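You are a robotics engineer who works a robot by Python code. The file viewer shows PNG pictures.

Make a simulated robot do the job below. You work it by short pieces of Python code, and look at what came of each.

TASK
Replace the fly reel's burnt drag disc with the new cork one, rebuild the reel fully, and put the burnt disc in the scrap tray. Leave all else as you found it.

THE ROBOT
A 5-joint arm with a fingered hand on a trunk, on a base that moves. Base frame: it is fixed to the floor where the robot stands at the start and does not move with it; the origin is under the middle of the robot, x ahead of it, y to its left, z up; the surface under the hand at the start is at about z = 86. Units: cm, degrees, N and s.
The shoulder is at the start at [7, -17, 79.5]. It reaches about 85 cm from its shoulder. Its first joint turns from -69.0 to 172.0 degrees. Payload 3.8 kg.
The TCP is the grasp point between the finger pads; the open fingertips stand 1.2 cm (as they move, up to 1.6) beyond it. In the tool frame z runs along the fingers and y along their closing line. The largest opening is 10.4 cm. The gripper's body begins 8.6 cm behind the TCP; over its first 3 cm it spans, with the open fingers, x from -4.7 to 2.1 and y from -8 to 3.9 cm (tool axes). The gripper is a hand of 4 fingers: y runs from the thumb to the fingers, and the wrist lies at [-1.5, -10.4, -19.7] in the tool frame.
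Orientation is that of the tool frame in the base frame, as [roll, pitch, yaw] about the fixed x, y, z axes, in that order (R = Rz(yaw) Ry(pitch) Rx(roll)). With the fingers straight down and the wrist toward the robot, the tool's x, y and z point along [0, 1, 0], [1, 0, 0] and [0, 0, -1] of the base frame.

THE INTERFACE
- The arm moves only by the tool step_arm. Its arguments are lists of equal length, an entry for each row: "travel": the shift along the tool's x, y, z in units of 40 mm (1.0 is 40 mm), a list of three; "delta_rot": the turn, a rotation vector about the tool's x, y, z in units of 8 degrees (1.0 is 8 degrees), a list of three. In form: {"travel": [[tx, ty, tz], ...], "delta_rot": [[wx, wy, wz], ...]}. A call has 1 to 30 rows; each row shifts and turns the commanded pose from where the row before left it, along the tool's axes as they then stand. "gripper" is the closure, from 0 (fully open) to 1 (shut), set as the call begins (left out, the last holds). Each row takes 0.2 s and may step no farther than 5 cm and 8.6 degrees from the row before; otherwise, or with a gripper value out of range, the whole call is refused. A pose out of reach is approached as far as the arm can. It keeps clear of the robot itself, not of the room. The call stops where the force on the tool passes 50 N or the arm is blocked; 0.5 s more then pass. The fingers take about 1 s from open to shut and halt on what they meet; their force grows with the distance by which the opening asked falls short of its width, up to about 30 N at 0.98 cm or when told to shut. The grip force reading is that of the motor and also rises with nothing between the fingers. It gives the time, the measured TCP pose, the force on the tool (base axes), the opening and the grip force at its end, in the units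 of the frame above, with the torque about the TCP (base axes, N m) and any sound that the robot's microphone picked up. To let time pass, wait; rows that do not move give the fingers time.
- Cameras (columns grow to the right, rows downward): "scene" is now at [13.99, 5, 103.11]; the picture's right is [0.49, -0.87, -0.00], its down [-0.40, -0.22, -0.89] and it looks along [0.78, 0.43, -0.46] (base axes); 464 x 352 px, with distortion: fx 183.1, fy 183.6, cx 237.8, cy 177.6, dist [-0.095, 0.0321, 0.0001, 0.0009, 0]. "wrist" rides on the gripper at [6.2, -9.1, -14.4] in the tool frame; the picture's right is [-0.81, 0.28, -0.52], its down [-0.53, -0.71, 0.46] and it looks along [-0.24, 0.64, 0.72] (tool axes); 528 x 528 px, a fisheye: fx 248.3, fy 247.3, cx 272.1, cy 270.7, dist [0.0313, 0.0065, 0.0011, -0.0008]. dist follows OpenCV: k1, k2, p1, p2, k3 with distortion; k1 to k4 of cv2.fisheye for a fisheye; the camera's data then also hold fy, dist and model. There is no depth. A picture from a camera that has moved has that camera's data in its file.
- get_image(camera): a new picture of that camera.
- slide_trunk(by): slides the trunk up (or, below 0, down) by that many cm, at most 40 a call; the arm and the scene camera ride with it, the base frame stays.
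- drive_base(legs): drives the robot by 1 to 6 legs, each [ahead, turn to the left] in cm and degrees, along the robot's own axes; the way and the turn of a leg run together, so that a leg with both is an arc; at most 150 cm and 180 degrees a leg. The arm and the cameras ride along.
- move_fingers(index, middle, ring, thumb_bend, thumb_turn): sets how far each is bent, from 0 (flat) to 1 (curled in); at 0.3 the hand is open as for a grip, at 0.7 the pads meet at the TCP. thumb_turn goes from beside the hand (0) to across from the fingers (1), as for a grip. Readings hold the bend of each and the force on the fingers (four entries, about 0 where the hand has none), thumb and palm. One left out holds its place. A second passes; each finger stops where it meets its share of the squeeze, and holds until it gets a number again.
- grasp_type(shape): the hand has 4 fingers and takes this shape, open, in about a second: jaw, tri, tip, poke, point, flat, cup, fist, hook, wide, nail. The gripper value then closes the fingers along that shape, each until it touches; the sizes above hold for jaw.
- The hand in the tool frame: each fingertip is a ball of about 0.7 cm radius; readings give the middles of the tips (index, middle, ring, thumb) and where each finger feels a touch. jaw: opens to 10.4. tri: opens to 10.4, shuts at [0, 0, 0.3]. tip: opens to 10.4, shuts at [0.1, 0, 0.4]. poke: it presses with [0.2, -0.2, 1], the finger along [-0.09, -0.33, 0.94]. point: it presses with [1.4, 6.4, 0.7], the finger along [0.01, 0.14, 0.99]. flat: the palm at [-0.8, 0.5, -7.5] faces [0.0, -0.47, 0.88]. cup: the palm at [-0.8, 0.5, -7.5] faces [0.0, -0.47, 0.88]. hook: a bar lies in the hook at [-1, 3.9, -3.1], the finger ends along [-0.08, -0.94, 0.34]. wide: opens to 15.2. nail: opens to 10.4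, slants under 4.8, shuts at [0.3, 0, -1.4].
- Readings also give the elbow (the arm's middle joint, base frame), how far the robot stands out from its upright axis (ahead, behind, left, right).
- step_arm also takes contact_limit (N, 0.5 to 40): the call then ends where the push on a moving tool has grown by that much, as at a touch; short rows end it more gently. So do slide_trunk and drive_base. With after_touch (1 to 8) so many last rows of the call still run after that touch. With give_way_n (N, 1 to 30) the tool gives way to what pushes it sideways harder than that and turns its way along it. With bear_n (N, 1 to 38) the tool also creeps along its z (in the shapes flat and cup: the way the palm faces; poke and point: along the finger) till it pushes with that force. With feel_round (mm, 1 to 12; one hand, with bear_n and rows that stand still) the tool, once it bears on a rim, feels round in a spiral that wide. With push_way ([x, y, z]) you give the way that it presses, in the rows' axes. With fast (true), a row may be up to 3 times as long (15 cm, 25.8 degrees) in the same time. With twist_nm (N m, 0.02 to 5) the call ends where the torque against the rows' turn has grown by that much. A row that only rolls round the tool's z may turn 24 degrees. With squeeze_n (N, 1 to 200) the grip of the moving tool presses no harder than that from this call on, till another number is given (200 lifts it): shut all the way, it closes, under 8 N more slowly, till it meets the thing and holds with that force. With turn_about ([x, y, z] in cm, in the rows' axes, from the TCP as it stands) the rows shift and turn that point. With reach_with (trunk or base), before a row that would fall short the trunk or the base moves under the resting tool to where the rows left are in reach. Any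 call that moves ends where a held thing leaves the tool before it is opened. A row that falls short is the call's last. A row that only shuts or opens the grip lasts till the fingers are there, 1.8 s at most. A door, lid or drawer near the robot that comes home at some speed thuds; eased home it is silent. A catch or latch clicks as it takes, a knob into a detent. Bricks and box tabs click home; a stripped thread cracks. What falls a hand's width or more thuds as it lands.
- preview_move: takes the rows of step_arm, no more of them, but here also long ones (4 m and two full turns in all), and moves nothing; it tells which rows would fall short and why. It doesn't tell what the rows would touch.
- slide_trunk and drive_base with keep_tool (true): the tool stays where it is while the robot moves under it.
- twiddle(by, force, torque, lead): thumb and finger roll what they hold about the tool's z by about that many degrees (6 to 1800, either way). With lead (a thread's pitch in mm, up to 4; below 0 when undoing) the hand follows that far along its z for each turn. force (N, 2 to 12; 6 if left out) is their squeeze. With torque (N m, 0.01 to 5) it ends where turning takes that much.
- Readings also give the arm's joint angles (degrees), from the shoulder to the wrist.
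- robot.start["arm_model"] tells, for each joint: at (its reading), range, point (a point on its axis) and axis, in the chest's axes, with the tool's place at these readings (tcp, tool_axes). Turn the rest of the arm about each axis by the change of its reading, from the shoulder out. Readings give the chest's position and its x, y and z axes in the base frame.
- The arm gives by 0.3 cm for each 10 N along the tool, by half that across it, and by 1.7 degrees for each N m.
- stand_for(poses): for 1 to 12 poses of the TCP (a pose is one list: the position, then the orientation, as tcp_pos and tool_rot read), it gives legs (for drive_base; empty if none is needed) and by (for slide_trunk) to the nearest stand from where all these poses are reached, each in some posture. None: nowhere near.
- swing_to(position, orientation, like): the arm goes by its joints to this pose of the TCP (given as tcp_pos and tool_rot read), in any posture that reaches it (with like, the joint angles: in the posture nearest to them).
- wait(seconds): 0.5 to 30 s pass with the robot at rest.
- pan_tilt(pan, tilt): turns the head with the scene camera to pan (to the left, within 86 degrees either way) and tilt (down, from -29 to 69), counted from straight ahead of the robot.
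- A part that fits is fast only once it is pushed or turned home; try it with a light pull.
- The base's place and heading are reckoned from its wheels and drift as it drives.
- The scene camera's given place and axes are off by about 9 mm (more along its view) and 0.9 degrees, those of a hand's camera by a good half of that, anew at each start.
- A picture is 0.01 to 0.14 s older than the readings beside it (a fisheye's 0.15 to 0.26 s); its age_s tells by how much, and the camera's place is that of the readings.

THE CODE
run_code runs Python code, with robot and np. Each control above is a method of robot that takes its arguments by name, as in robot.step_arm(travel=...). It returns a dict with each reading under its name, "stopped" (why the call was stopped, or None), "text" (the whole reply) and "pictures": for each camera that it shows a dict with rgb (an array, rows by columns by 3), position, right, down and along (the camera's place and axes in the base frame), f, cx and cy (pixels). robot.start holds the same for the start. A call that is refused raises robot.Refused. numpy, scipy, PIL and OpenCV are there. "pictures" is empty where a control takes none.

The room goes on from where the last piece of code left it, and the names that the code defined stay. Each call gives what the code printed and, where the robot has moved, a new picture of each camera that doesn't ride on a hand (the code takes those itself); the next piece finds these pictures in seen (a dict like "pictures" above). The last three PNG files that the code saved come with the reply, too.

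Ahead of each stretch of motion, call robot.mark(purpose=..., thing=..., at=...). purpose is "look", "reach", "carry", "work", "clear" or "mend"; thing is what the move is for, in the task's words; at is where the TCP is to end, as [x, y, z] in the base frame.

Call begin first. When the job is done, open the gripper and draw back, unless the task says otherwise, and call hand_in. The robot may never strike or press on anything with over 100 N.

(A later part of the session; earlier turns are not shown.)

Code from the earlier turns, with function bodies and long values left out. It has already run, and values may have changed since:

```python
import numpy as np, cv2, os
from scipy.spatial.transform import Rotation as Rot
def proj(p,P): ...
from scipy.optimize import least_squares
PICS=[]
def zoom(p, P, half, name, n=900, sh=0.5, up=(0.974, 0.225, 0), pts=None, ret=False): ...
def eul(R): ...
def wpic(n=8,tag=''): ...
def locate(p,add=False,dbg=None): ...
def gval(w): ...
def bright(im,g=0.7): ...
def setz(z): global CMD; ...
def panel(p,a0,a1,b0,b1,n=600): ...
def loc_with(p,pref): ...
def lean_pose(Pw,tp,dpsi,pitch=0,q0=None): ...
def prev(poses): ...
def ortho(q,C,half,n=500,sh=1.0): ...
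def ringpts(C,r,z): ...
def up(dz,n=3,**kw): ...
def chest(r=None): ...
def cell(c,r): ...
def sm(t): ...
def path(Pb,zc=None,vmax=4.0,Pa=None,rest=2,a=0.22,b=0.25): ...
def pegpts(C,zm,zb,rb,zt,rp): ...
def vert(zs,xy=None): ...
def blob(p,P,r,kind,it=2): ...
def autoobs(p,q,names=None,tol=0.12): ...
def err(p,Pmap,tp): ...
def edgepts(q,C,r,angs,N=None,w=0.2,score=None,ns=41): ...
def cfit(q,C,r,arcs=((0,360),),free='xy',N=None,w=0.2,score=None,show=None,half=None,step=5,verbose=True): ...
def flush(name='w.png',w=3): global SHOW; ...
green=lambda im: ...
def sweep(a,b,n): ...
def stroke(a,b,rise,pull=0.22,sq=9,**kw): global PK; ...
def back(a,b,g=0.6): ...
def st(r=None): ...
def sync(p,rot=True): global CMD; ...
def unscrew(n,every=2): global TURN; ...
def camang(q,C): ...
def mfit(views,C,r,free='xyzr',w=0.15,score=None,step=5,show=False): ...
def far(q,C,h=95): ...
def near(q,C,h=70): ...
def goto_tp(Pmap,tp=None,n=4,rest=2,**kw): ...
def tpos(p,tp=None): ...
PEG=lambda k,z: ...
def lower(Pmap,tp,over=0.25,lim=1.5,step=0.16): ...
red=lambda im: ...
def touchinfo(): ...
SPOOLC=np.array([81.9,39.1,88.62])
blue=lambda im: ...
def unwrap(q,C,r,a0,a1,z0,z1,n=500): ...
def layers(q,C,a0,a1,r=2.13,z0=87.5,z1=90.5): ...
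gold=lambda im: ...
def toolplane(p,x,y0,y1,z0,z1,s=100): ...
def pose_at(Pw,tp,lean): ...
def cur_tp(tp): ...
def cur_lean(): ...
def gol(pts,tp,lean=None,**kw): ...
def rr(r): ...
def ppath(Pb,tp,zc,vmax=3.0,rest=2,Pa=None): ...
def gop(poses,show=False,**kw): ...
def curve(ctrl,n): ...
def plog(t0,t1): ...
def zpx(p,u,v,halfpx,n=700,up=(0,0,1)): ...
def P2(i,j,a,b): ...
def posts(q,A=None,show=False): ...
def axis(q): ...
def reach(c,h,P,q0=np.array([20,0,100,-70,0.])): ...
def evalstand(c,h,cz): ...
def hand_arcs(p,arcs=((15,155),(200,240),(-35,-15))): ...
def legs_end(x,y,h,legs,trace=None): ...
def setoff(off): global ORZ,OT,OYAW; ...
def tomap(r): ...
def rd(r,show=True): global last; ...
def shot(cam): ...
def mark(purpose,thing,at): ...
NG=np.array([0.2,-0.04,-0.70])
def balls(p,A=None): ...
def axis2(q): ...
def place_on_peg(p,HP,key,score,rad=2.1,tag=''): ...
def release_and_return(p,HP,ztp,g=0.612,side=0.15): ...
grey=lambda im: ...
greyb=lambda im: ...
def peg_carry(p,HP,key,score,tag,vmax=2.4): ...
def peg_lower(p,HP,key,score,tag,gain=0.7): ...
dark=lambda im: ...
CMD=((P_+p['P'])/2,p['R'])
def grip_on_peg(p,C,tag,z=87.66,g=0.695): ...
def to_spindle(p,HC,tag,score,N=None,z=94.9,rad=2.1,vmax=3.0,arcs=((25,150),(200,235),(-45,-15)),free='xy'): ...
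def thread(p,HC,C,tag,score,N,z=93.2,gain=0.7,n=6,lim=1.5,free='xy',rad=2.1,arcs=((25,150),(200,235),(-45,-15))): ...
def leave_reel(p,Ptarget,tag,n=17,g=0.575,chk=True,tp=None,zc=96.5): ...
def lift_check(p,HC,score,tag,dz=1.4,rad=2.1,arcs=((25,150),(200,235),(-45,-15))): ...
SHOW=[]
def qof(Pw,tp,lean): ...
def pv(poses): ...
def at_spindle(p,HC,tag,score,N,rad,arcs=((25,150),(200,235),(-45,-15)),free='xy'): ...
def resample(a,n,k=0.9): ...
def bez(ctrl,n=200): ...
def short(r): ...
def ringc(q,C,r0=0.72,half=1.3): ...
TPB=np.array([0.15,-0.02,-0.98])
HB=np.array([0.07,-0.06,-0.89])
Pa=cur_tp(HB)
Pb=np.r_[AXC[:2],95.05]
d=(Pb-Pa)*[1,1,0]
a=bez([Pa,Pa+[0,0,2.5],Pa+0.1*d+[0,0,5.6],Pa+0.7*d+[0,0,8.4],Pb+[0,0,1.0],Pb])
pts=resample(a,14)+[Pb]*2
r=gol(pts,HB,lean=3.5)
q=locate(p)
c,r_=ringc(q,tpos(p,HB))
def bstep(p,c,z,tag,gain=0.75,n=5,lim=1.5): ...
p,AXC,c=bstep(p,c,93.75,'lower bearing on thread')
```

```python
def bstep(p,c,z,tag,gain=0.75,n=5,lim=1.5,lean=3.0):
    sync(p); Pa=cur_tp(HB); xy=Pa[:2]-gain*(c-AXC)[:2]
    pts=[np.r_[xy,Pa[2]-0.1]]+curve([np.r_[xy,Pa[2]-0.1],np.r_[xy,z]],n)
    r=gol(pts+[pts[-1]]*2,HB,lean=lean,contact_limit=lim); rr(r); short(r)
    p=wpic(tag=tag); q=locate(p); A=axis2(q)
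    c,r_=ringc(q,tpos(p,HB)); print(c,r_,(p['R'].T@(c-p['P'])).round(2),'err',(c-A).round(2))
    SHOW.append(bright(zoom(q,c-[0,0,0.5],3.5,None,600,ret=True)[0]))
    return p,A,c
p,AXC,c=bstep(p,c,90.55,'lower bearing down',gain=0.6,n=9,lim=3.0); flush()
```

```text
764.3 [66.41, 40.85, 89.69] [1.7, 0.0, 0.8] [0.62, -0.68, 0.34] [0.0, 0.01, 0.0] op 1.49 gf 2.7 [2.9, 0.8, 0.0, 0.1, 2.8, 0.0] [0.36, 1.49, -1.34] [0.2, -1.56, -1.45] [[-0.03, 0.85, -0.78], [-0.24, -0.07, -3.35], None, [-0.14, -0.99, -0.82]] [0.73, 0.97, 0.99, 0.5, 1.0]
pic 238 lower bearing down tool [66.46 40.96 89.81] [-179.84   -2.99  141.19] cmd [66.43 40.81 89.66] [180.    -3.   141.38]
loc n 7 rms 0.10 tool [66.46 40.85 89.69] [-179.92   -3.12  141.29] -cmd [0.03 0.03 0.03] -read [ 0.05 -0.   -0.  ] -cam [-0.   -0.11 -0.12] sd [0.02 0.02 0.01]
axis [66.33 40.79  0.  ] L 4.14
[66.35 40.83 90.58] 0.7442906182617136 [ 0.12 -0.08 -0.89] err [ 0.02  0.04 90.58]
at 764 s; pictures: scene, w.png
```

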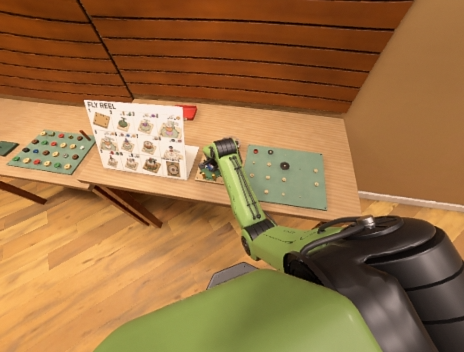

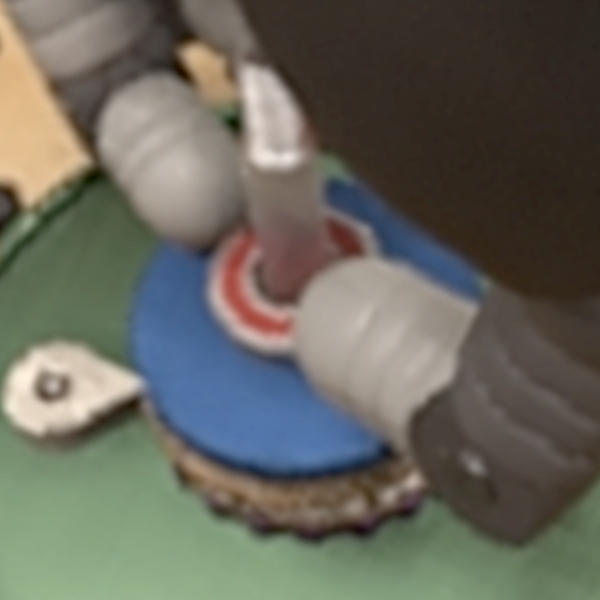

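```python
for i,q_ in enumerate(PICS):
    t=q_.get('tag','')
    if 'spool' in t or 'hub' in t:
        r=q_['r']; print(i,t,r['time'],'P',q_.get('P',np.zeros(3)).round(2),eul(q_['R']) if 'R' in q_ else '','op',r['opening'],r['shape'],'ff',r['finger forces'],r['fingertips'][0],r['fingertips'][3],r.get('touch'))
SHOW.clear()
for k in (229,236,227):
    SHOW.append(bright(zoom(PICS[k]['q'],np.r_[SPOOLC[:2],88.6],7,None,500,ret=True)[0]))
flush()
```

```text
74 hub at 399.3 P [66.56 40.52 90.64] [-179.96    0.29  109.51] op 3.9 nail ff [0.2, 0.1, 0.4, 0.0, 0.1, 0.1] [0.07, 2.75, -1.36] [0.18, -2.71, -1.42] [[0.5, 2.28, -0.7], None, [-2.79, -0.92, -3.59], None]
75 hub gripped 400.6 P [66.45 40.73 90.75] [179.87  -0.09 109.38] op 2.05 nail ff [5.6, 0.4, 0.0, 0.0, 4.5, 0.0] [0.3, 1.71, -1.42] [0.2, -1.86, -1.49] [[0.15, 1.25, -1.19], [-0.18, 0.0, -3.22], None, [0.09, -1.09, -1.22]]
76 spool lifting 403.5 P [66.46 40.71 91.73] [-179.98   -0.07  109.37] op 1.78 nail ff [5.5, 0.0, 0.0, 0.0, 5.8, 0.0] [0.25, 1.54, -1.32] [0.33, -1.84, -1.5] [[0.05, 1.22, -0.84], None, None, [0.01, -1.35, -0.77]]
77 spool lifting 405.5 P [66.49 40.63 92.26] [-179.9     0.03  109.32] op 1.73 nail ff [8.4, 0.0, 0.1, 0.0, 9.5, 0.1] [0.25, 1.54, -1.32] [0.17, -1.8, -1.52] [[0.08, 1.2, -0.88], None, None, [-0.14, -1.28, -0.73]]
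78 spool up 408.9 P [66.43 40.64 98.41] [-179.94    0.01  109.34] op 1.74 nail ff [13.8, 0.1, 0.1, 0.2, 14.1, 0.0] [0.25, 1.54, -1.32] [0.17, -1.8, -1.52] [[-0.1, 1.15, -0.86], None, None, [-0.15, -1.24, -0.68]]
79 spool down 414.1 P [81.95 39.01 88.38] [-179.75   -0.21   99.55] op 1.78 nail ff [14.6, 0.1, 0.0, 0.1, 14.7, 0.1] [0.12, 1.71, -1.29] [0.17, -1.8, -1.52] [[-0.05, 1.25, -0.81], None, None, [-0.14, -1.22, -0.77]]
at 764 s; pictures: w.png
```

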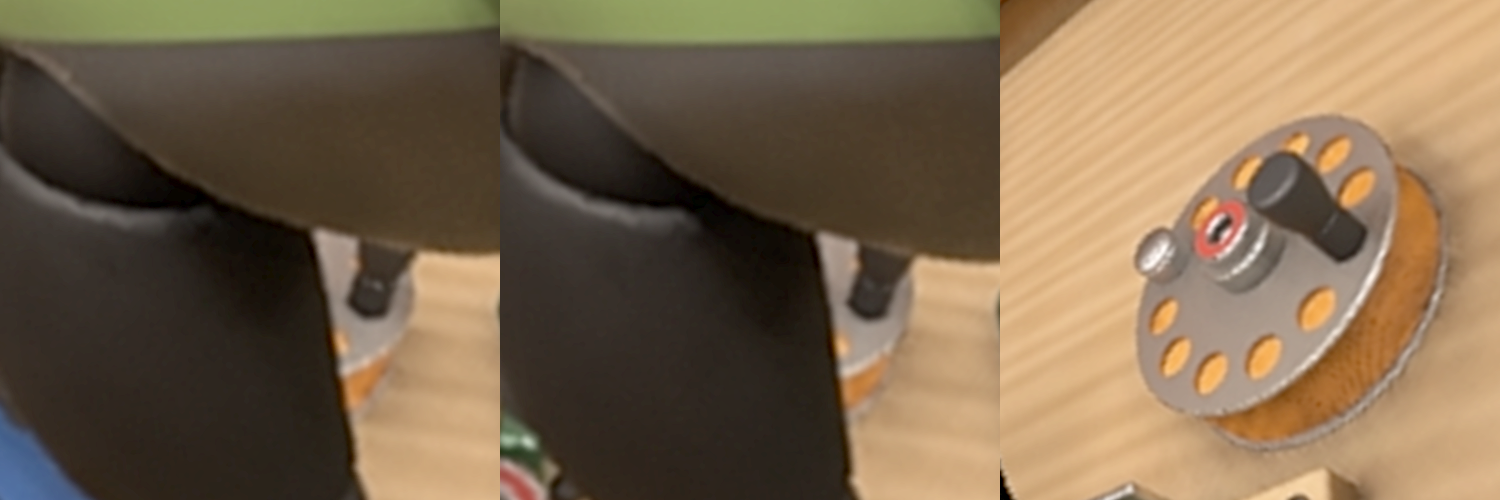

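```python
SHOW.clear()
vis=[]
for k in range(180,238):
    if 'q' in PICS[k]:
        qq=PICS[k]['q']; uv=proj(qq,np.r_[SPOOLC[:2],88.6]); im=ortho(qq,np.r_[SPOOLC[:2],88.62],5,100,0)
        vis.append((k,PICS[k]['tag'],round(float(np.linalg.norm(np.array(qq['position'])-np.r_[SPOOLC[:2],88.6])),1),int(im.mean())))
print([v for v in vis if v[3]>120])
for k in (227,228,234):
    im=bright(ortho(PICS[k]['q'],np.r_[SPOOLC[:2],88.62],6,500)); cv2.circle(im,(250,250),3,(0,255,255),1); SHOW.append(im)
for k in (74,78,79):
    SHOW.append(bright(zoom(PICS[k]['q'],tpos(PICS[k],[0,0,-0.5]),6,None,500,ret=True)[0]))
flush()
```

```text
[(183, 'steel at pin', 34.0, 123), (228, 'plate over spindle', 29.8, 130), (232, 'over lower bearing', 36.1, 123)]
at 764 s; pictures: w.png
```

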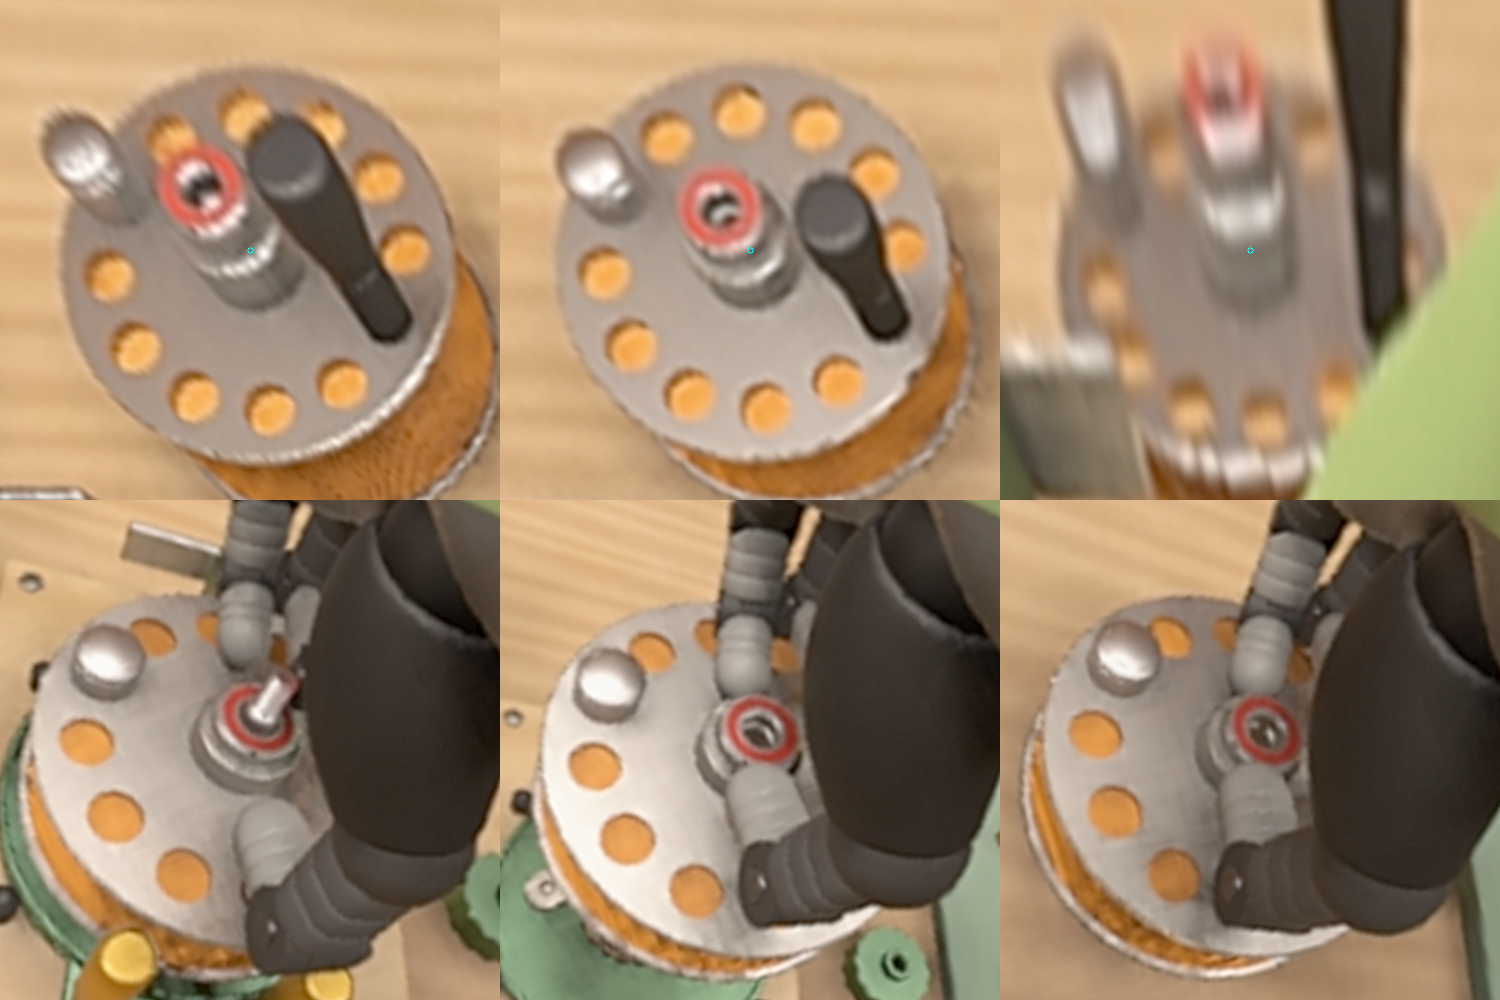

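```python
SHOW.clear()
mark('clear','lower ball bearing',np.r_[AXC[:2],94.5])
TPS=np.array([0.02,-0.03,-0.25])   # spool face centre in the tool
sync(p); Pa=cur_tp(NG); Pa2=Pa-0.1*CMD[1][:,0]
r=gol([Pa,Pa2+[0,0,0.02],Pa2+[0,0,0.05]],NG,lean=3,gripper=0.63,squeeze_n=10); rr(r)
pc=wpic(tag='lower bearing released'); qc=locate(pc)
for z in (90.4,90.47,90.55): print(ringc(qc,np.r_[AXC[:2],z]))
SHOW.append(bright(zoom(qc,np.r_[AXC[:2],90.2],3.5,None,500,ret=True)[0]))
mark('reach','spool',np.r_[SPOOLC[:2],88.4])
Pa=cur_tp(TPS); Pm=np.r_[Pa[:2],94.1]; Pb=np.r_[SPOOLC[:2],90.3]; Pn=np.r_[Pb[:2],92.2]
a=np.vstack([np.linspace(Pa,Pm,40),bez([Pm,Pm+[0,0,1.6],Pm+[0,0,1.7],Pn+[0,0,3],Pn+[0,0,2],Pn]),np.linspace(Pn,Pb,10)])
pts=resample(a,17)+[Pb]*2
ls=list(np.linspace(3,0.0,17))+[0.0]*2; ls[:5]=[3,3,3,2.9,2.7]
r=gol(pts,TPS,lean=ls); rr(r); short(r)
p=wpic(tag='over spool hub'); q=locate(p)
SHOW.append(bright(zoom(q,np.r_[SPOOLC[:2],89],6,None,500,ret=True)[0])); flush()
```

```text
766.0 [66.6, 40.65, 89.59] [0.0, 0.0, 0.2] None [-0.04, 0.02, -0.01] op 3.97 gf 0.0 [0.0, 0.0, 0.0, 0.0, 0.0, 0.0] [0.07, 2.7, -1.29] [0.17, -2.68, -1.51] None [0.64, 0.93, 0.95, 0.44, 1.0]
pic 239 lower bearing released tool [66.53 40.72 89.73] [-179.86   -2.88  141.06] cmd [66.54 40.78 89.73] [-180.     -3.    141.22]
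loc n 7 rms 0.07 tool [66.51 40.73 89.65] [-179.91   -3.04  141.24] -cmd [-0.02 -0.05 -0.08] -read [-0.09  0.08  0.06] -cam [-0.02  0.01 -0.08] sd [0.02 0.02 0.01]
(array([66.35, 40.81, 90.4 ]), np.float64(0.7151481215834102))
(array([66.3 , 40.79, 90.47]), np.float64(0.7116344827865317))
(array([66.25, 40.77, 90.55]), np.float64(0.7079785925553145))
769.9 [82.02, 39.0, 89.8] [-0.9, -0.1, -0.8] [0.25, 0.35, -0.25] [0.02, 0.03, -0.01] op 3.97 gf 0.0 [0.0, 0.1, 0.1, 0.0, 0.1, 0.0] [0.07, 2.7, -1.29] [0.17, -2.68, -1.51] None [0.64, 0.93, 0.95, 0.44, 1.0]
pic 240 over spool hub tool [82.08 39.04 89.85] [-179.86    0.1   126.91] cmd [81.94 39.1  90.05] [-180.      0.    126.98]
loc n 3 rms 0.12 tool [82.07 38.92 89.85] [-179.9     0.02  127.13] -cmd [ 0.14 -0.18 -0.2 ] -read [ 0.05 -0.08  0.05] -cam [-0.01 -0.12 -0.  ] sd [0.04 0.03 0.03]
at 770 s; pictures: scene, w.png
```

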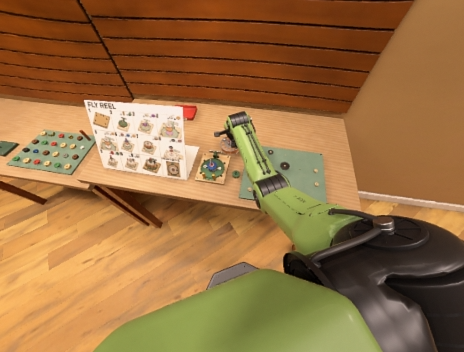

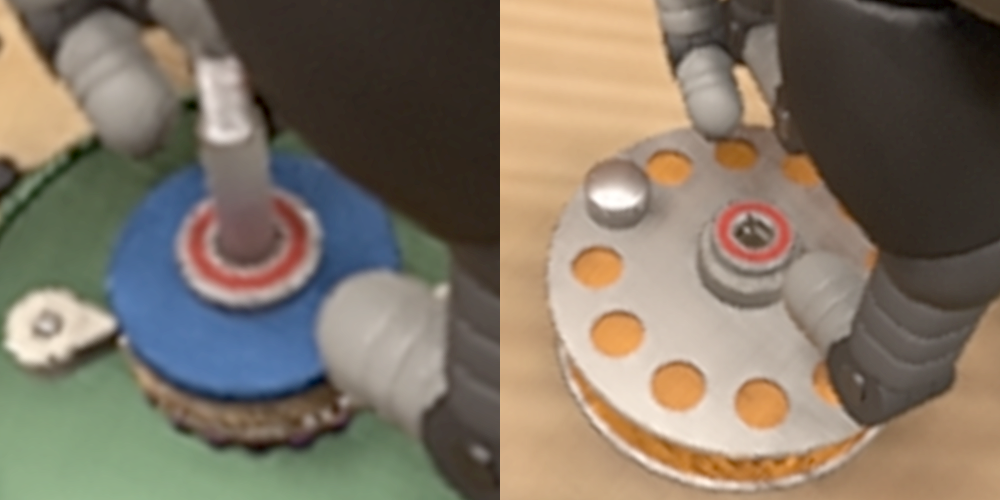

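```python
def holes(q,C,half=5,n=401):
    from scipy import ndimage as ndi
    g=np.linspace(-half,half,n); X,Y=np.meshgrid(g,g); C=np.array(C,float)
    Q=C+X[...,None]*[1,0,0]+Y[...,None]*[0,1,0]
    uv=proj(q,Q).astype(np.float32); im=cv2.remap(q['rgb'],uv[...,0],uv[...,1],cv2.INTER_CUBIC).astype(float)
    s=(im[...,0]-im[...,2])/(im[...,0]+10); R=np.hypot(X,Y)
    m=(s>0.36)&(R>2.6)&(R<4.45); lab,k=ndi.label(m); out=[]
    for i in range(1,k+1):
        mm=lab==i; A=mm.sum()*(g[1]-g[0])**2
        if 0.7<A<1.4:
            cov=np.cov(X[mm],Y[mm]); e=np.linalg.eigvalsh(cov)
            if e[0]/e[1]>0.7: out.append((X[mm].mean()+C[0],Y[mm].mean()+C[1],A))
    return np.array(out)
def spoolc(q,C,r=None):
    h=holes(q,C)
    if r is None: s=least_squares(lambda x:np.hypot(h[:,0]-x[0],h[:,1]-x[1])-x[2],[C[0],C[1],3.5]); rr_=s.x[2]
    else: s=least_squares(lambda x:np.hypot(h[:,0]-x[0],h[:,1]-x[1])-r,[C[0],C[1]]); rr_=r
    ang=np.degrees(np.arctan2(h[:,1]-s.x[1],h[:,0]-s.x[0]))
    print('spool',s.x[:2].round(3),C[2],'r %.3f n %d rms %.3f'%(rr_,len(h),np.sqrt((s.fun**2).mean())),np.sort(ang).round(1))
    return np.r_[s.x[:2],C[2]]
for k in (228,227,240):
    for z in (88.5,88.62,88.75):
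        spoolc(PICS[k]['q'],np.r_[SPOOLC[:2],z])
    for z in (89.8,89.95,90.1): print(k,ringc(PICS[k]['q'],np.r_[SPOOLC[:2],z]))
```

```text
spool [81.78 39.09] 88.5 r 3.636 n 2 rms 0.000 [-162.1 -132.2]
spool [81.75 39.04] 88.62 r 3.667 n 2 rms 0.000 [-161.8 -132.4]
spool [81.73 39.  ] 88.75 r 3.702 n 2 rms 0.000 [-161.4 -132.7]
228 (array([81.88, 39.18, 89.8 ]), np.float64(0.7033272071669251))
228 (array([81.77, 39.07, 89.95]), np.float64(0.6980245584790921))
228 (array([81.66, 38.95, 90.1 ]), np.float64(0.6927829788956331))
Traceback (most recent call last):
  File "code306", line 23, in <module>
    spoolc(PICS[k]['q'],np.r_[SPOOLC[:2],z])
    ~~~~~~^^^^^^^^^^^^^^^^^^^^^^^^^^^^^^^^^^
  File "code306", line 16, in spoolc
    if r is None: s=least_squares(lambda x:np.hypot(h[:,0]-x[0],h[:,1]-x[1])-x[2],[C[0],C[1],3.5]); rr_=s.x[2]
                    ~~~~~~~~~~~~~^^^^^^^^^^^^^^^^^^^^^^^^^^^^^^^^^^^^^^^^^^^^^^^^^^^^^^^^^^^^^^^^^
  File "code306", line 16, in <lambda>
    if r is None: s=least_squares(lambda x:np.hypot(h[:,0]-x[0],h[:,1]-x[1])-x[2],[C[0],C[1],3.5]); rr_=s.x[2]
                                                    ~^^^^^
IndexError: too many indices for array: array is 1-dimensional, but 2 were indexed
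at 770 s; pictures: none, as the robot has not moved
```

```python
def holes(q,C,half=5,n=401,dbg=False):
    from scipy import ndimage as ndi
    g=np.linspace(-half,half,n); X,Y=np.meshgrid(g,g); C=np.array(C,float)
    Q=C+X[...,None]*[1,0,0]+Y[...,None]*[0,1,0]
    uv=proj(q,Q).astype(np.float32); im=cv2.remap(q['rgb'],uv[...,0],uv[...,1],cv2.INTER_CUBIC).astype(float)
    s=(im[...,0]-im[...,2])/(im[...,0]+10); R=np.hypot(X,Y); ok=(R>2.6)&(R<4.45)&(im[...,0]>90)
    lo,hi=np.percentile(s[ok],[35,93]); m=(s>(lo+hi)/2)&ok; lab,k=ndi.label(m); out=[]
    if dbg: SHOW.append((np.clip(s,0,1)*255).astype(np.uint8)[...,None].repeat(3,2)); print(lo,hi)
    for i in range(1,k+1):
        mm=lab==i; A=mm.sum()*(g[1]-g[0])**2
        if 0.7<A<1.5:
            cov=np.cov(X[mm],Y[mm]); e=np.linalg.eigvalsh(cov)
            if e[0]/e[1]>0.72: out.append((X[mm].mean()+C[0],Y[mm].mean()+C[1],A))
    return np.array(out)
for k in (228,227,240):
    for z in (88.5,88.62,88.75):
        try: spoolc(PICS[k]['q'],np.r_[SPOOLC[:2],z])
        except Exception as e: print('fail')
    for z in (89.8,89.95,90.1): print(k,ringc(PICS[k]['q'],np.r_[SPOOLC[:2],z]))
```

```text
spool [81.77 39.08] 88.5 r 3.603 n 9 rms 0.003 [-162.3 -132.2  -42.   -11.9   17.9   48.   107.9  137.9  167.7]
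spool [81.69 39.  ] 88.62 r 3.583 n 9 rms 0.003 [-162.3 -132.1  -42.   -11.9   17.9   48.   107.9  137.9  167.7]
spool [81.6  38.91] 88.75 r 3.559 n 9 rms 0.003 [-162.3 -132.1  -42.1  -11.9   17.8   48.   108.   138.   167.8]
228 (array([81.88, 39.18, 89.8 ]), np.float64(0.7033272071669251))
228 (array([81.77, 39.07, 89.95]), np.float64(0.6980245584790921))
228 (array([81.66, 38.95, 90.1 ]), np.float64(0.6927829788956331))
spool [81.76 39.04] 88.5 r 3.600 n 8 rms 0.007 [-162.3 -132.2  -72.9  -42.5   17.8  108.   137.8  167.8]
spool [81.65 38.9 ] 88.62 r 3.572 n 8 rms 0.008 [-162.3 -132.2  -72.9  -42.6   17.8  108.1  137.8  167.8]
spool [81.55 38.77] 88.75 r 3.541 n 8 rms 0.014 [-162.2  -73.4  -43.    17.7   48.2  108.5  138.2  168.1]
227 (array([81.93, 39.19, 89.8 ]), np.float64(0.7183345786754411))
227 (array([81.77, 39.  , 89.95]), np.float64(0.71028510983809))
227 (array([81.62, 38.82, 90.1 ]), np.float64(0.7021793556474029))
spool [81.77 39.07] 88.5 r 3.606 n 5 rms 0.001 [-161.9   48.6  107.8  137.9  168. ]
spool [81.69 39.07] 88.62 r 3.579 n 5 rms 0.002 [-161.9   48.6  107.8  137.9  167.9]
spool [81.61 39.06] 88.75 r 3.549 n 5 rms 0.001 [-161.8   48.6  107.8  137.9  168. ]
240 (array([81.88, 39.09, 89.8 ]), np.float64(0.7231599308046431))
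240 (array([81.77, 39.09, 89.95]), np.float64(0.7156937315918585))
240 (array([81.66, 39.08, 90.1 ]), np.float64(0.708399557507644))
at 770 s; pictures: none, as the robot has not moved
```

```python
def spool3(q,C):
    """centre and height from the hole circle r=3.60"""
    C=np.array(C,float); o=np.array(q['position'])
    for it in range(3):
        h=holes(q,C); s=least_squares(lambda x:np.hypot(h[:,0]-x[0],h[:,1]-x[1])-x[2],[C[0],C[1],3.6])
        C=o+(np.r_[s.x[:2],C[2]]-o)*3.603/s.x[2]
    ang=np.degrees(np.arctan2(h[:,1]-s.x[1],h[:,0]-s.x[0]))
    return C,len(h),np.sqrt((s.fun**2).mean()),np.sort(ang).round(1)
for k,dz in ((70,-3.4*-1),(71,0.45),(74,-0.55),(75,-0.5),(77,-0.2),(78,-0.2),(79,-0.2),(240,1.3)):
    P_=PICS[k]; 
    try:
        C,n,e,ang=spool3(P_['q'],tpos(P_,[0,0,dz])); 
        c,r_=ringc(P_['q'],C+[0,0,1.43])
        print(k,P_['tag'],C.round(2),n,round(e,3),'tool',(P_['R'].T@(C-P_['P'])).round(2),ang,'ring',(c-C).round(2),round(r_,3))
    except Exception as e: print(k,'fail',e)
```

```text
70 bearing hover [66.47 40.86 91.18] 8 0.012 tool [ 0.   -0.03  3.54] [-154.4  -34.5   -4.6   25.5   55.6  115.   145.3  175.5] ring [-0.06  0.    1.43] 0.715
71 bearing at [66.41 40.86 91.33] 4 0.002 tool [ 0.16 -0.06  0.33] [ 55.8 115.5 145.3 175.3] ring [-0.11  0.03  1.43] 0.71
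74 hub at [66.3  40.78 91.41] 4 0.003 tool [ 0.33 -0.17 -0.78] [ 53.2 113.1 143.  173.1] ring [-0.11  0.08  1.43] 0.706
75 hub gripped [66.36 40.8  91.3 ] 4 0.001 tool [ 0.09 -0.06 -0.55] [ 51.8 112.  142.  172.2] ring [-0.06  0.05  1.43] 0.711
77 spool lifting [66.06 40.72 92.9 ] 4 0.005 tool [ 0.23 -0.38 -0.64] [ 59.6 119.4 148.7 177.6] ring [-0.13  0.13  1.43] 0.703
78 spool up [66.07 40.67 98.94] 4 0.01 tool [ 0.15 -0.34 -0.52] [ 56.6 117.3 146.6 175.6] ring [-0.08  0.13  1.43] 0.714
79 spool down [81.86 39.06 88.57] 4 0.0 tool [ 0.06 -0.07 -0.19] [ 46.7 106.9 137.1 167. ] ring [-0.    0.04  1.43] 0.717
240 over spool hub [81.76 39.07 88.51] 5 0.002 tool [ 0.31 -0.15  1.34] [-161.9   48.6  107.8  137.9  167.9] ring [0.01 0.02 1.43] 0.716
at 770 s; pictures: none, as the robot has not moved
```

```python
def spoolpose(q,C,ring=True):
    C=np.array(C,float); o=np.array(q['position'])
    C,n,e,ang=spool3(q,C); h=holes(q,C); c,_=ringc(q,C+[0,0,1.43])
    P=[np.r_[x,y,C[2]] for x,y,_ in h]; a=np.degrees(np.arctan2(h[:,1]-C[1],h[:,0]-C[0]))
    a0=np.degrees(np.angle(np.exp(1j*np.radians(a*12)).mean()))/12; k=np.round((a-a0)/30)*30
    M=[np.r_[3.603*np.cos(np.radians(x)),3.603*np.sin(np.radians(x)),0] for x in k]
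    if ring: P.append(c); M.append(np.r_[0,0,1.43])
    uv=proj(q,np.array(P)); M=np.array(M)
    def un(x): return x[:3],Rot.from_rotvec([x[3],x[4],0],degrees=True).as_matrix()@Rot.from_euler('z',x[5],degrees=True).as_matrix()
    def f(x): c_,R_=un(x); return (proj(q,c_+M@R_.T)-uv).ravel()
    s=least_squares(f,np.r_[C,0,0,a0]); c_,R_=un(s.x)
    return c_,R_[:,2],s.x[5],np.sqrt((s.fun**2).mean()),len(h)
for k,dz in ((70,3.4),(74,-0.55),(75,-0.5),(77,-0.2),(78,-0.2),(79,-0.2),(240,1.3)):
    P_=PICS[k]; C,Nn,a0,e,n=spoolpose(P_['q'],tpos(P_,[0,0,dz]))
    print(k,C.round(2),'tool',(P_['R'].T@(C-P_['P'])).round(2),'tilt',np.degrees(Nn[:2]).round(1),'in tool',np.degrees(P_['R'].T@Nn)[:2].round(1),round(a0,1),'rms %.2f'%e,n)
```

```text
70 [66.48 40.86 91.16] tool [ 0.   -0.03  3.56] tilt [-0.1 -0.4] in tool [-0.2 -0. ] -4.5 rms 0.17 8
74 [66.49 40.79 91.12] tool [ 0.28  0.02 -0.48] tilt [-1.2 -1. ] in tool [-0.8 -1.5] -6.4 rms 0.29 4
75 [66.47 40.79 91.15] tool [ 0.06  0.05 -0.4 ] tilt [-1.  -0.1] in tool [ 0.3 -0.8] -7.8 rms 0.22 4
77 [66.38 40.73 92.43] tool [ 0.13 -0.07 -0.17] tilt [-2.7 -0.2] in tool [ 0.7 -2.7] -0.4 rms 0.16 4
78 [66.35 40.67 98.6 ] tool [ 0.05 -0.07 -0.18] tilt [-3.5  1.6] in tool [ 2.7 -2.8] -3.0 rms 0.14 4
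79 [81.91 39.05 88.53] tool [ 0.04 -0.03 -0.16] tilt [-0.7  0.7] in tool [ 1.  -0.8] -13.0 rms 0.13 4
240 [81.76 39.08 88.51] tool [ 0.32 -0.15  1.34] tilt [ 0.4 -0.2] in tool [-0.5  0.1] -11.8 rms 0.09 5
at 770 s; pictures: none, as the robot has not moved
```

```python
SC=np.array([81.77,39.07,88.51]); TPS=np.array([-0.02,-0.02,-0.2])
sync(p); Pa=cur_tp(TPS); Pb=np.r_[(Pa+0.85*(SC-Pa))[:2],88.53]
r=gol(curve([Pa,np.r_[Pb[:2],Pa[2]-0.3],Pb],5)+[Pb]*2,TPS,lean=0,contact_limit=3); rr(r); short(r)
p=wpic(tag='at spool hub'); q=locate(p)
C,Nn,a0,e,n=spoolpose(q,SC); print(C.round(2),'tool',(p['R'].T@(C-p['P'])).round(2),np.degrees(Nn[:2]).round(1),a0,e,n)
C3=spool3(q,SC)[0]; print((p['R'].T@(C3-p['P'])).round(2))
SHOW.append(bright(zoom(q,SC+[0,0,.5],5.5,None,600,ret=True)[0])); flush()
```

```text
772.1 [81.64, 39.08, 88.37] [-0.6, 0.3, 0.3] [-0.1, 0.08, 0.06] [-0.04, 0.01, 0.0] op 3.97 gf 0.1 [0.1, 0.0, 0.0, 0.1, 0.0, 0.0] [0.07, 2.7, -1.29] [0.17, -2.68, -1.51] None [0.64, 0.93, 0.95, 0.44, 1.0]
pic 241 at spool hub tool [81.61 39.26 88.36] [-179.88   -0.2   127.23] cmd [81.82 39.07 88.33] [-180.     -0.    127.17]
loc n 3 rms 0.17 tool [81.82 39.1  88.36] [-179.93   -0.23  127.3 ] -cmd [0.   0.02 0.03] -read [ 0.18  0.02 -0.01] -cam [ 0.21 -0.17 -0.01] sd [0.04 0.03 0.03]
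[81.76 39.08 88.52] tool [ 0.03 -0.05 -0.16] [ 0.  -0.2] -11.731957105350515 0.057152366234364975 4
[ 0.02 -0.06 -0.16]
at 772 s; pictures: scene, w.png
```

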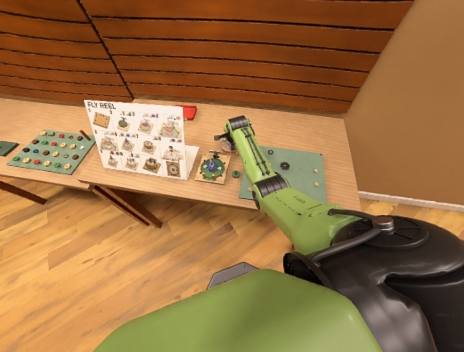

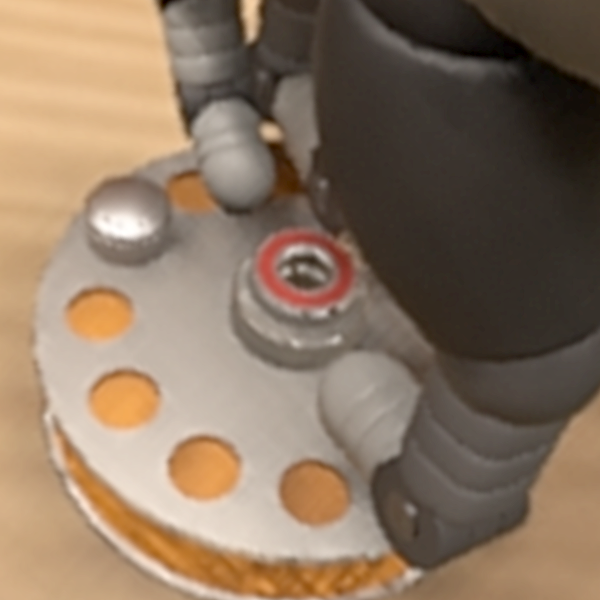

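```python
sync(p); Pa=cur_tp(TPS); Pb=Pa+[0,0,-0.08]+0.03*CMD[1][:,0]
r=gol([Pa+(Pb-Pa)*f for f in (0.5,1,1,1,1,1)],TPS,lean=0,gripper=0.9,squeeze_n=14); rr(r); short(r)
p=wpic(tag='spool hub pinched'); q=locate(p)
def spchk(p,C0):
    q=p['q']; C,Nn,a0,e,n=spoolpose(q,C0); h=p['R'].T@(C-p['P'])
    print('spool',C.round(2),'tool',h.round(2),'tilt',np.degrees(Nn[:2]).round(1),'in tool',np.degrees(p['R'].T@Nn)[:2].round(1),'ang %.1f rms %.2f'%(a0,e),n)
    SHOW.append(bright(zoom(q,C+[0,0,.3],5.5,None,600,ret=True)[0])); return C,Nn,h
C,Nn,h=spchk(p,SC); flush()
```

```text
773.9 [81.58, 39.27, 88.34] [0.9, 0.2, 1.6] [-0.37, -0.3, 0.85] [0.05, 0.0, -0.04] op 1.22 gf 5.1 [2.0, 0.1, 0.0, 0.0, 0.8, 0.0] [0.36, 0.92, -1.55] [0.26, -1.45, -1.75] [[0.48, 1.66, -1.01], None, None, [-0.1, -0.86, -0.93]] [0.75, 1.0, 1.0, 0.5, 1.0]
pic 242 spool hub pinched tool [81.62 39.29 88.29] [179.57  -0.19 127.35] cmd [81.8  39.12 88.28] [-180.     -0.    127.24]
loc n 3 rms 0.14 tool [81.69 39.25 88.41] [179.51  -0.26 127.49] -cmd [-0.11  0.13  0.13] -read [ 0.11 -0.02  0.07] -cam [ 0.07 -0.04  0.11] sd [0.04 0.03 0.03]
spool [82.03 38.37 88.52] tool [-0.9  -0.26 -0.12] tilt [-0.4 -0.3] in tool [ 0.2 -0. ] ang -8.4 rms 0.03 3
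at 774 s; pictures: scene, w.png
```

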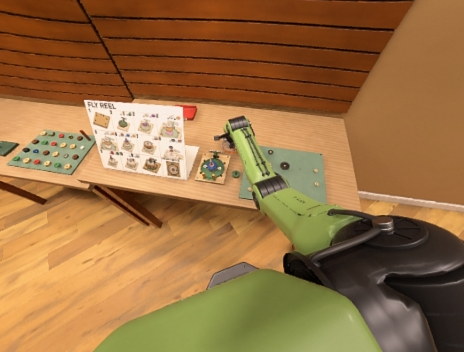

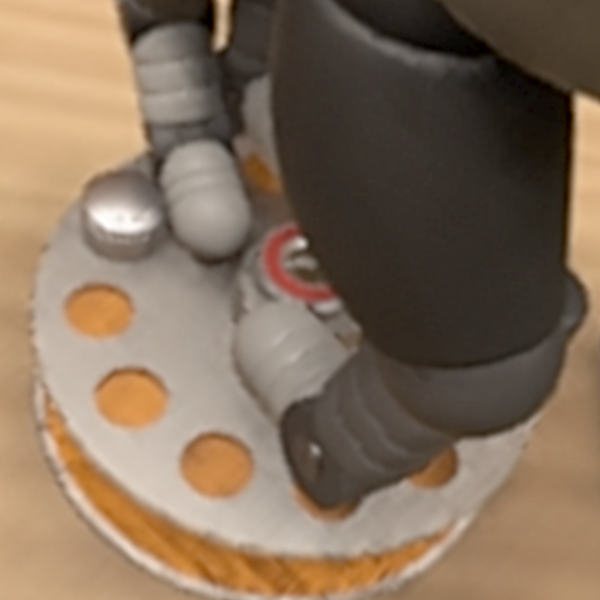

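```python
mark('mend','spool',np.r_[C[:2],88.3])
SC=C.copy(); SC[2]=88.51; TPS=np.array([0.15,-0.05,-0.25])
sync(p); Pa=cur_tp(TPS); Pb=Pa+0.95*(SC-Pa)
pts=[Pa+[0,0,0.05]]+curve([Pa+[0,0,0.05],Pa+[0,0,0.2],Pb+[0,0,0.15],Pb],4)+[Pb]*2
r=gol(pts,TPS,lean=0,gripper=0.70,squeeze_n=4); rr(r); short(r)
p=wpic(tag='at spool hub 2'); q=locate(p)
C,Nn,h=spchk(p,SC); flush()
```

```text
775.5 [82.11, 38.22, 88.09] [0.0, -0.8, 0.0] [0.0, -0.15, -0.23] [0.04, 0.03, 0.0] op 3.1 gf 0.0 [0.1, 0.1, 0.0, 0.0, 0.0, 0.0] [0.24, 2.34, -1.32] [0.12, -2.43, -1.49] None [0.7, 0.93, 0.95, 0.5, 1.0]
pic 243 at spool hub 2 tool [82.04 38.21 88.17] [-179.69    0.13  126.31] cmd [82.13 38.33 88.27] [180.     0.   126.09]
loc n 3 rms 0.15 tool [82.1  38.21 88.19] [-179.76    0.03  126.39] -cmd [-0.04 -0.13 -0.08] -read [-0.01 -0.01  0.1 ] -cam [ 0.06 -0.01  0.01] sd [0.03 0.03 0.03]
spool [82.14 38.24 88.47] tool [ 0.    0.06 -0.28] tilt [-0.4 -0.1] in tool [ 0.1 -0.6] ang -6.2 rms 0.09 4
at 776 s; pictures: scene, w.png
```

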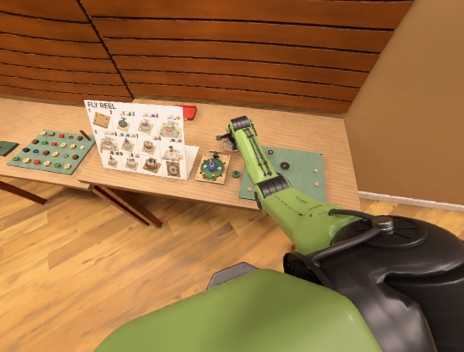

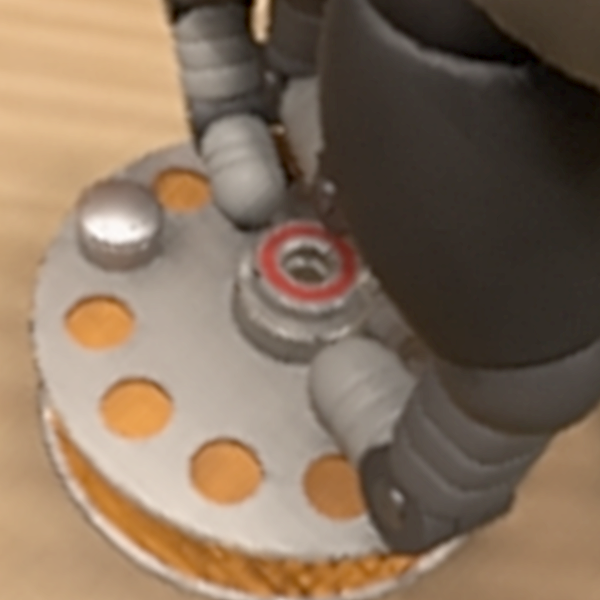

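```python
SC=C.copy(); TPS=np.array([0.18,-0.03,-0.28])
sync(p); Pa=cur_tp(TPS); Pb=Pa+0.9*(SC-Pa)
r=gol([Pa+(Pb-Pa)*f for f in (0.6,1,1)],TPS,lean=0)
r=gol([Pb]*4,TPS,lean=0,gripper=0.86,squeeze_n=4); rr(r); short(r)
p=wpic(tag='spool hub pinched 2'); q=locate(p)
C,Nn,h=spchk(p,SC); flush()
```

```text
777.7 [82.22, 38.14, 88.32] [-1.1, 0.0, 1.4] [-0.19, -0.08, 0.74] [-0.01, 0.02, 0.02] op 2.07 gf 3.8 [4.6, 0.0, 0.1, 0.1, 5.7, 0.1] [0.3, 1.68, -1.23] [0.2, -2.01, -1.48] [[0.24, 1.21, -0.97], None, None, [0.09, -1.29, -0.88]] [0.72, 0.98, 0.99, 0.5, 1.0]
pic 244 spool hub pinched 2 tool [82.33 38.1  88.38] [-179.68    0.06  125.79] cmd [82.25 38.12 88.19] [180.     0.   125.76]
loc n 3 rms 0.14 tool [82.29 38.06 88.31] [-179.75   -0.07  125.95] -cmd [ 0.04 -0.06  0.13] -read [ 0.07 -0.08 -0.01] -cam [-0.04 -0.04 -0.07] sd [0.03 0.03 0.03]
spool [82.1  38.18 88.46] tool [ 0.21 -0.08 -0.14] tilt [-0.4  0.2] in tool [ 0.4 -0.4] ang -5.8 rms 0.13 4
at 778 s; pictures: scene, w.png
```

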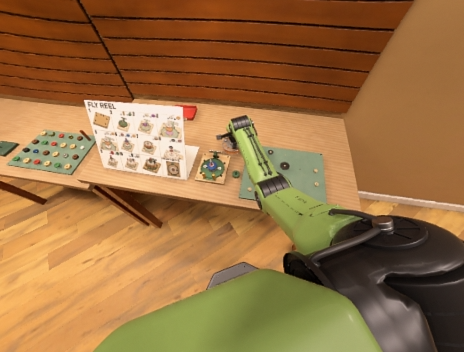

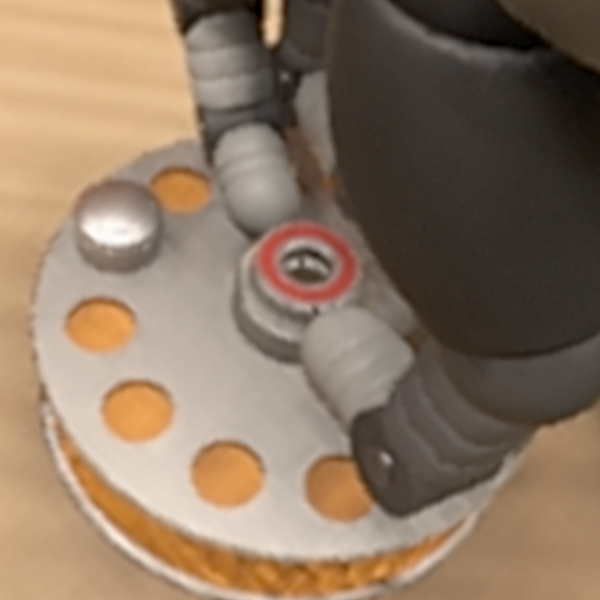

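```python
mark('carry','spool',np.r_[AXC[:2],91.0])
sync(p); TPS=h.copy(); Pa=cur_tp(TPS)
r=gol([Pa+[0,0,z] for z in (0.03,0.1,0.22,0.4,0.6,0.75,0.8,0.8)],TPS,lean=0,gripper=0.88,squeeze_n=7); rr(r); short(r)
p=wpic(tag='spool lifting 2'); q=locate(p)
C,Nn,h=spchk(p,tpos(p,TPS)); flush()
```

```text
779.8 [82.43, 38.15, 89.02] [0.6, 0.2, -0.9] None [-0.01, 0.03, -0.01] op 1.51 gf 4.5 [3.9, 0.0, 0.0, 0.0, 3.9, 0.1] [0.21, 1.4, -1.4] [0.25, -1.62, -1.51] [[0.08, 0.95, -0.82], None, None, [-0.03, -1.07, -0.81]] [0.73, 0.94, 0.96, 0.5, 1.0]
!! stopped in row 8: the held thing left the tool; the commanded pose is now the measured one []
pic 245 spool lifting 2 tool [82.29 38.15 89.03] [179.7   -0.03 125.62] cmd [82.29 38.06 89.11] [180.     0.   125.57]
loc n 3 rms 0.13 tool [82.37 38.08 89.03] [179.62  -0.16 125.78] -cmd [ 0.08  0.02 -0.09] -read [-0.06 -0.07  0.01] -cam [ 0.08 -0.07 -0.  ] sd [0.04 0.03 0.03]
spool [81.97 38.21 88.58] tool [ 0.33 -0.26  0.45] tilt [-1.3  2.2] in tool [2.7 0.6] ang -2.7 rms 0.41 5
at 780 s; pictures: scene, w.png
```

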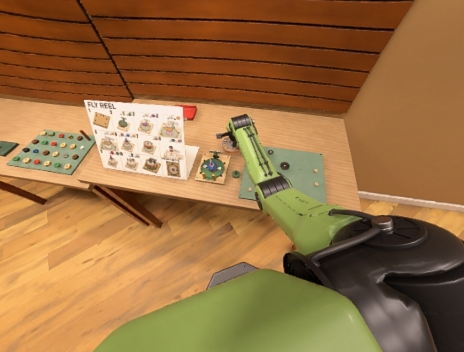

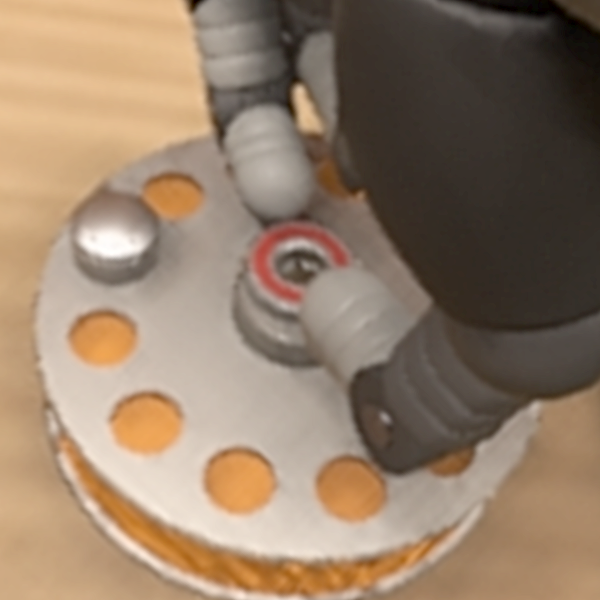

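```python
C3,n,e,ang=spool3(q,np.r_[82.0,38.2,88.5]); print(C3.round(3),n,e,ang,(p['R'].T@(C3-p['P'])).round(2))
Cs=spoolc(q,np.r_[82.0,38.2,88.48])
for z in (89.85,89.92,90.0,90.1):
    c,r_=ringc(q,np.r_[Cs[:2],z]); print(c.round(2),round(r_,3),'tool',(p['R'].T@(c-p['P'])).round(2),'vs hub',(p['R'].T@(c-Cs)).round(2))
SHOW.append(bright(zoom(q,Cs+[0,0,1],2.3,None,700,ret=True)[0]))
SHOW.append(bright(zoom(PICS[243]['q'],Cs+[0.1,0,1],2.3,None,700,ret=True)[0])); flush()
```

```text
[81.94 38.17 88.56] 5 0.0019996394514959167 [-152.8   57.8  117.2  147.1  177.2] [ 0.33 -0.3   0.47]
spool [82.   38.17] 88.48 r 3.623 n 5 rms 0.002 [-152.8   57.8  117.2  147.1  177.1]
[82.05 38.33 89.85] 0.721 tool [ 0.39 -0.11 -0.82] vs hub [ 0.1   0.14 -1.37]
[81.99 38.33 89.92] 0.717 tool [ 0.42 -0.16 -0.89] vs hub [ 0.13  0.1  -1.44]
[81.93 38.32 90.  ] 0.712 tool [ 0.46 -0.21 -0.97] vs hub [ 0.16  0.05 -1.52]
[81.85 38.32 90.1 ] 0.708 tool [ 0.5  -0.28 -1.07] vs hub [ 0.21 -0.02 -1.62]
at 780 s; pictures: w.png
```

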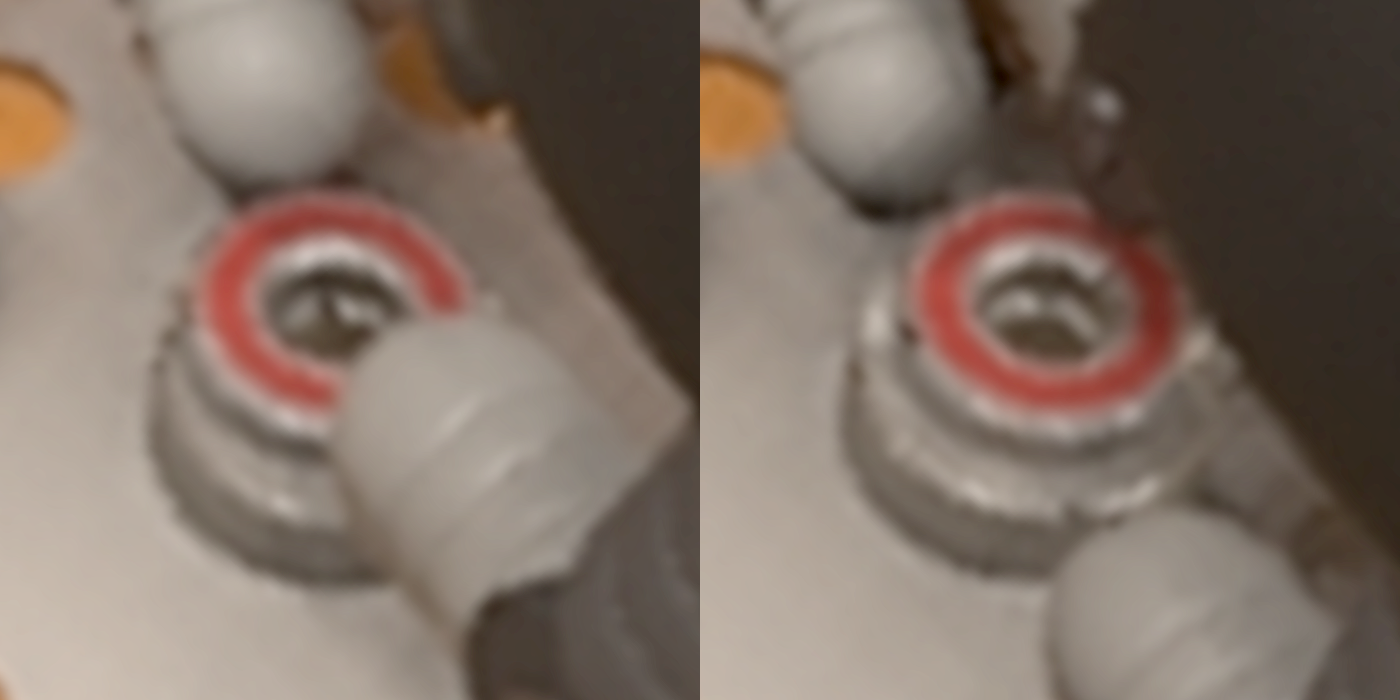

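```python
mark('mend','upper ball bearing',np.r_[Cs[:2],89.05])
def brg_vs_hub(p):
    q=p['q']; Cs=spoolc(q,np.r_[82.0,38.2,88.48]); 
    c,r_=ringc(q,tpos(p,[0.42,-0.16,-0.89]))
    c2,r2=ringc(q,np.r_[Cs[:2],89.91])
    print('in-hand',c.round(2),round(r_,3),(p['R'].T@(c-Cs)).round(2),' lying',(p['R'].T@(c2-Cs)).round(2),round(r2,3))
    SHOW.append(bright(zoom(q,Cs+[0,0,1],2.3,None,600,ret=True)[0]))
    return Cs,c,c2
sync(p); Pa=cur_tp(NG); d=-(p['R']@np.array([0.13,0.10,0]))*[1,1,0]
r=gol([Pa+[0,0,0.04]+0.4*d,Pa+[0,0,0.04]+0.8*d,Pa+d,Pa+d,Pa+d],NG,lean=0); rr(r); short(r)
p=wpic(tag='upper bearing recentred'); q=locate(p); Cs,c,c2=brg_vs_hub(p); flush()
```

```text
781.2 [82.34, 37.95, 89.08] [0.2, 0.3, 0.8] [0.1, 0.16, 0.73] [-0.02, 0.01, 0.01] op 1.35 gf 2.6 [3.3, 0.0, 0.0, 0.0, 3.2, 0.1] [0.33, 1.41, -1.3] [0.25, -1.62, -1.51] [[0.15, 0.93, -0.76], None, None, [0.0, -1.05, -0.73]] [0.73, 0.97, 0.99, 0.5, 1.0]
pic 246 upper bearing recentred tool [82.3  38.09 89.19] [-179.81    0.08  125.48] cmd [82.36 37.92 89.03] [-180.      0.    125.36]
loc n 3 rms 0.15 tool [82.41 37.96 89.08] [-179.9    -0.07  125.63] -cmd [0.05 0.04 0.06] -read [0.07 0.01 0.  ] -cam [ 0.12 -0.13 -0.11] sd [0.04 0.03 0.03]
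spool [81.99 38.18] 88.48 r 3.616 n 5 rms 0.001 [-152.7   57.5  117.   147.1  177.3]
in-hand [82.05 38.24 89.97] 0.712 [ 0.01  0.08 -1.49]  lying [-0.02  0.12 -1.43] 0.715
at 781 s; pictures: scene, w.png
```

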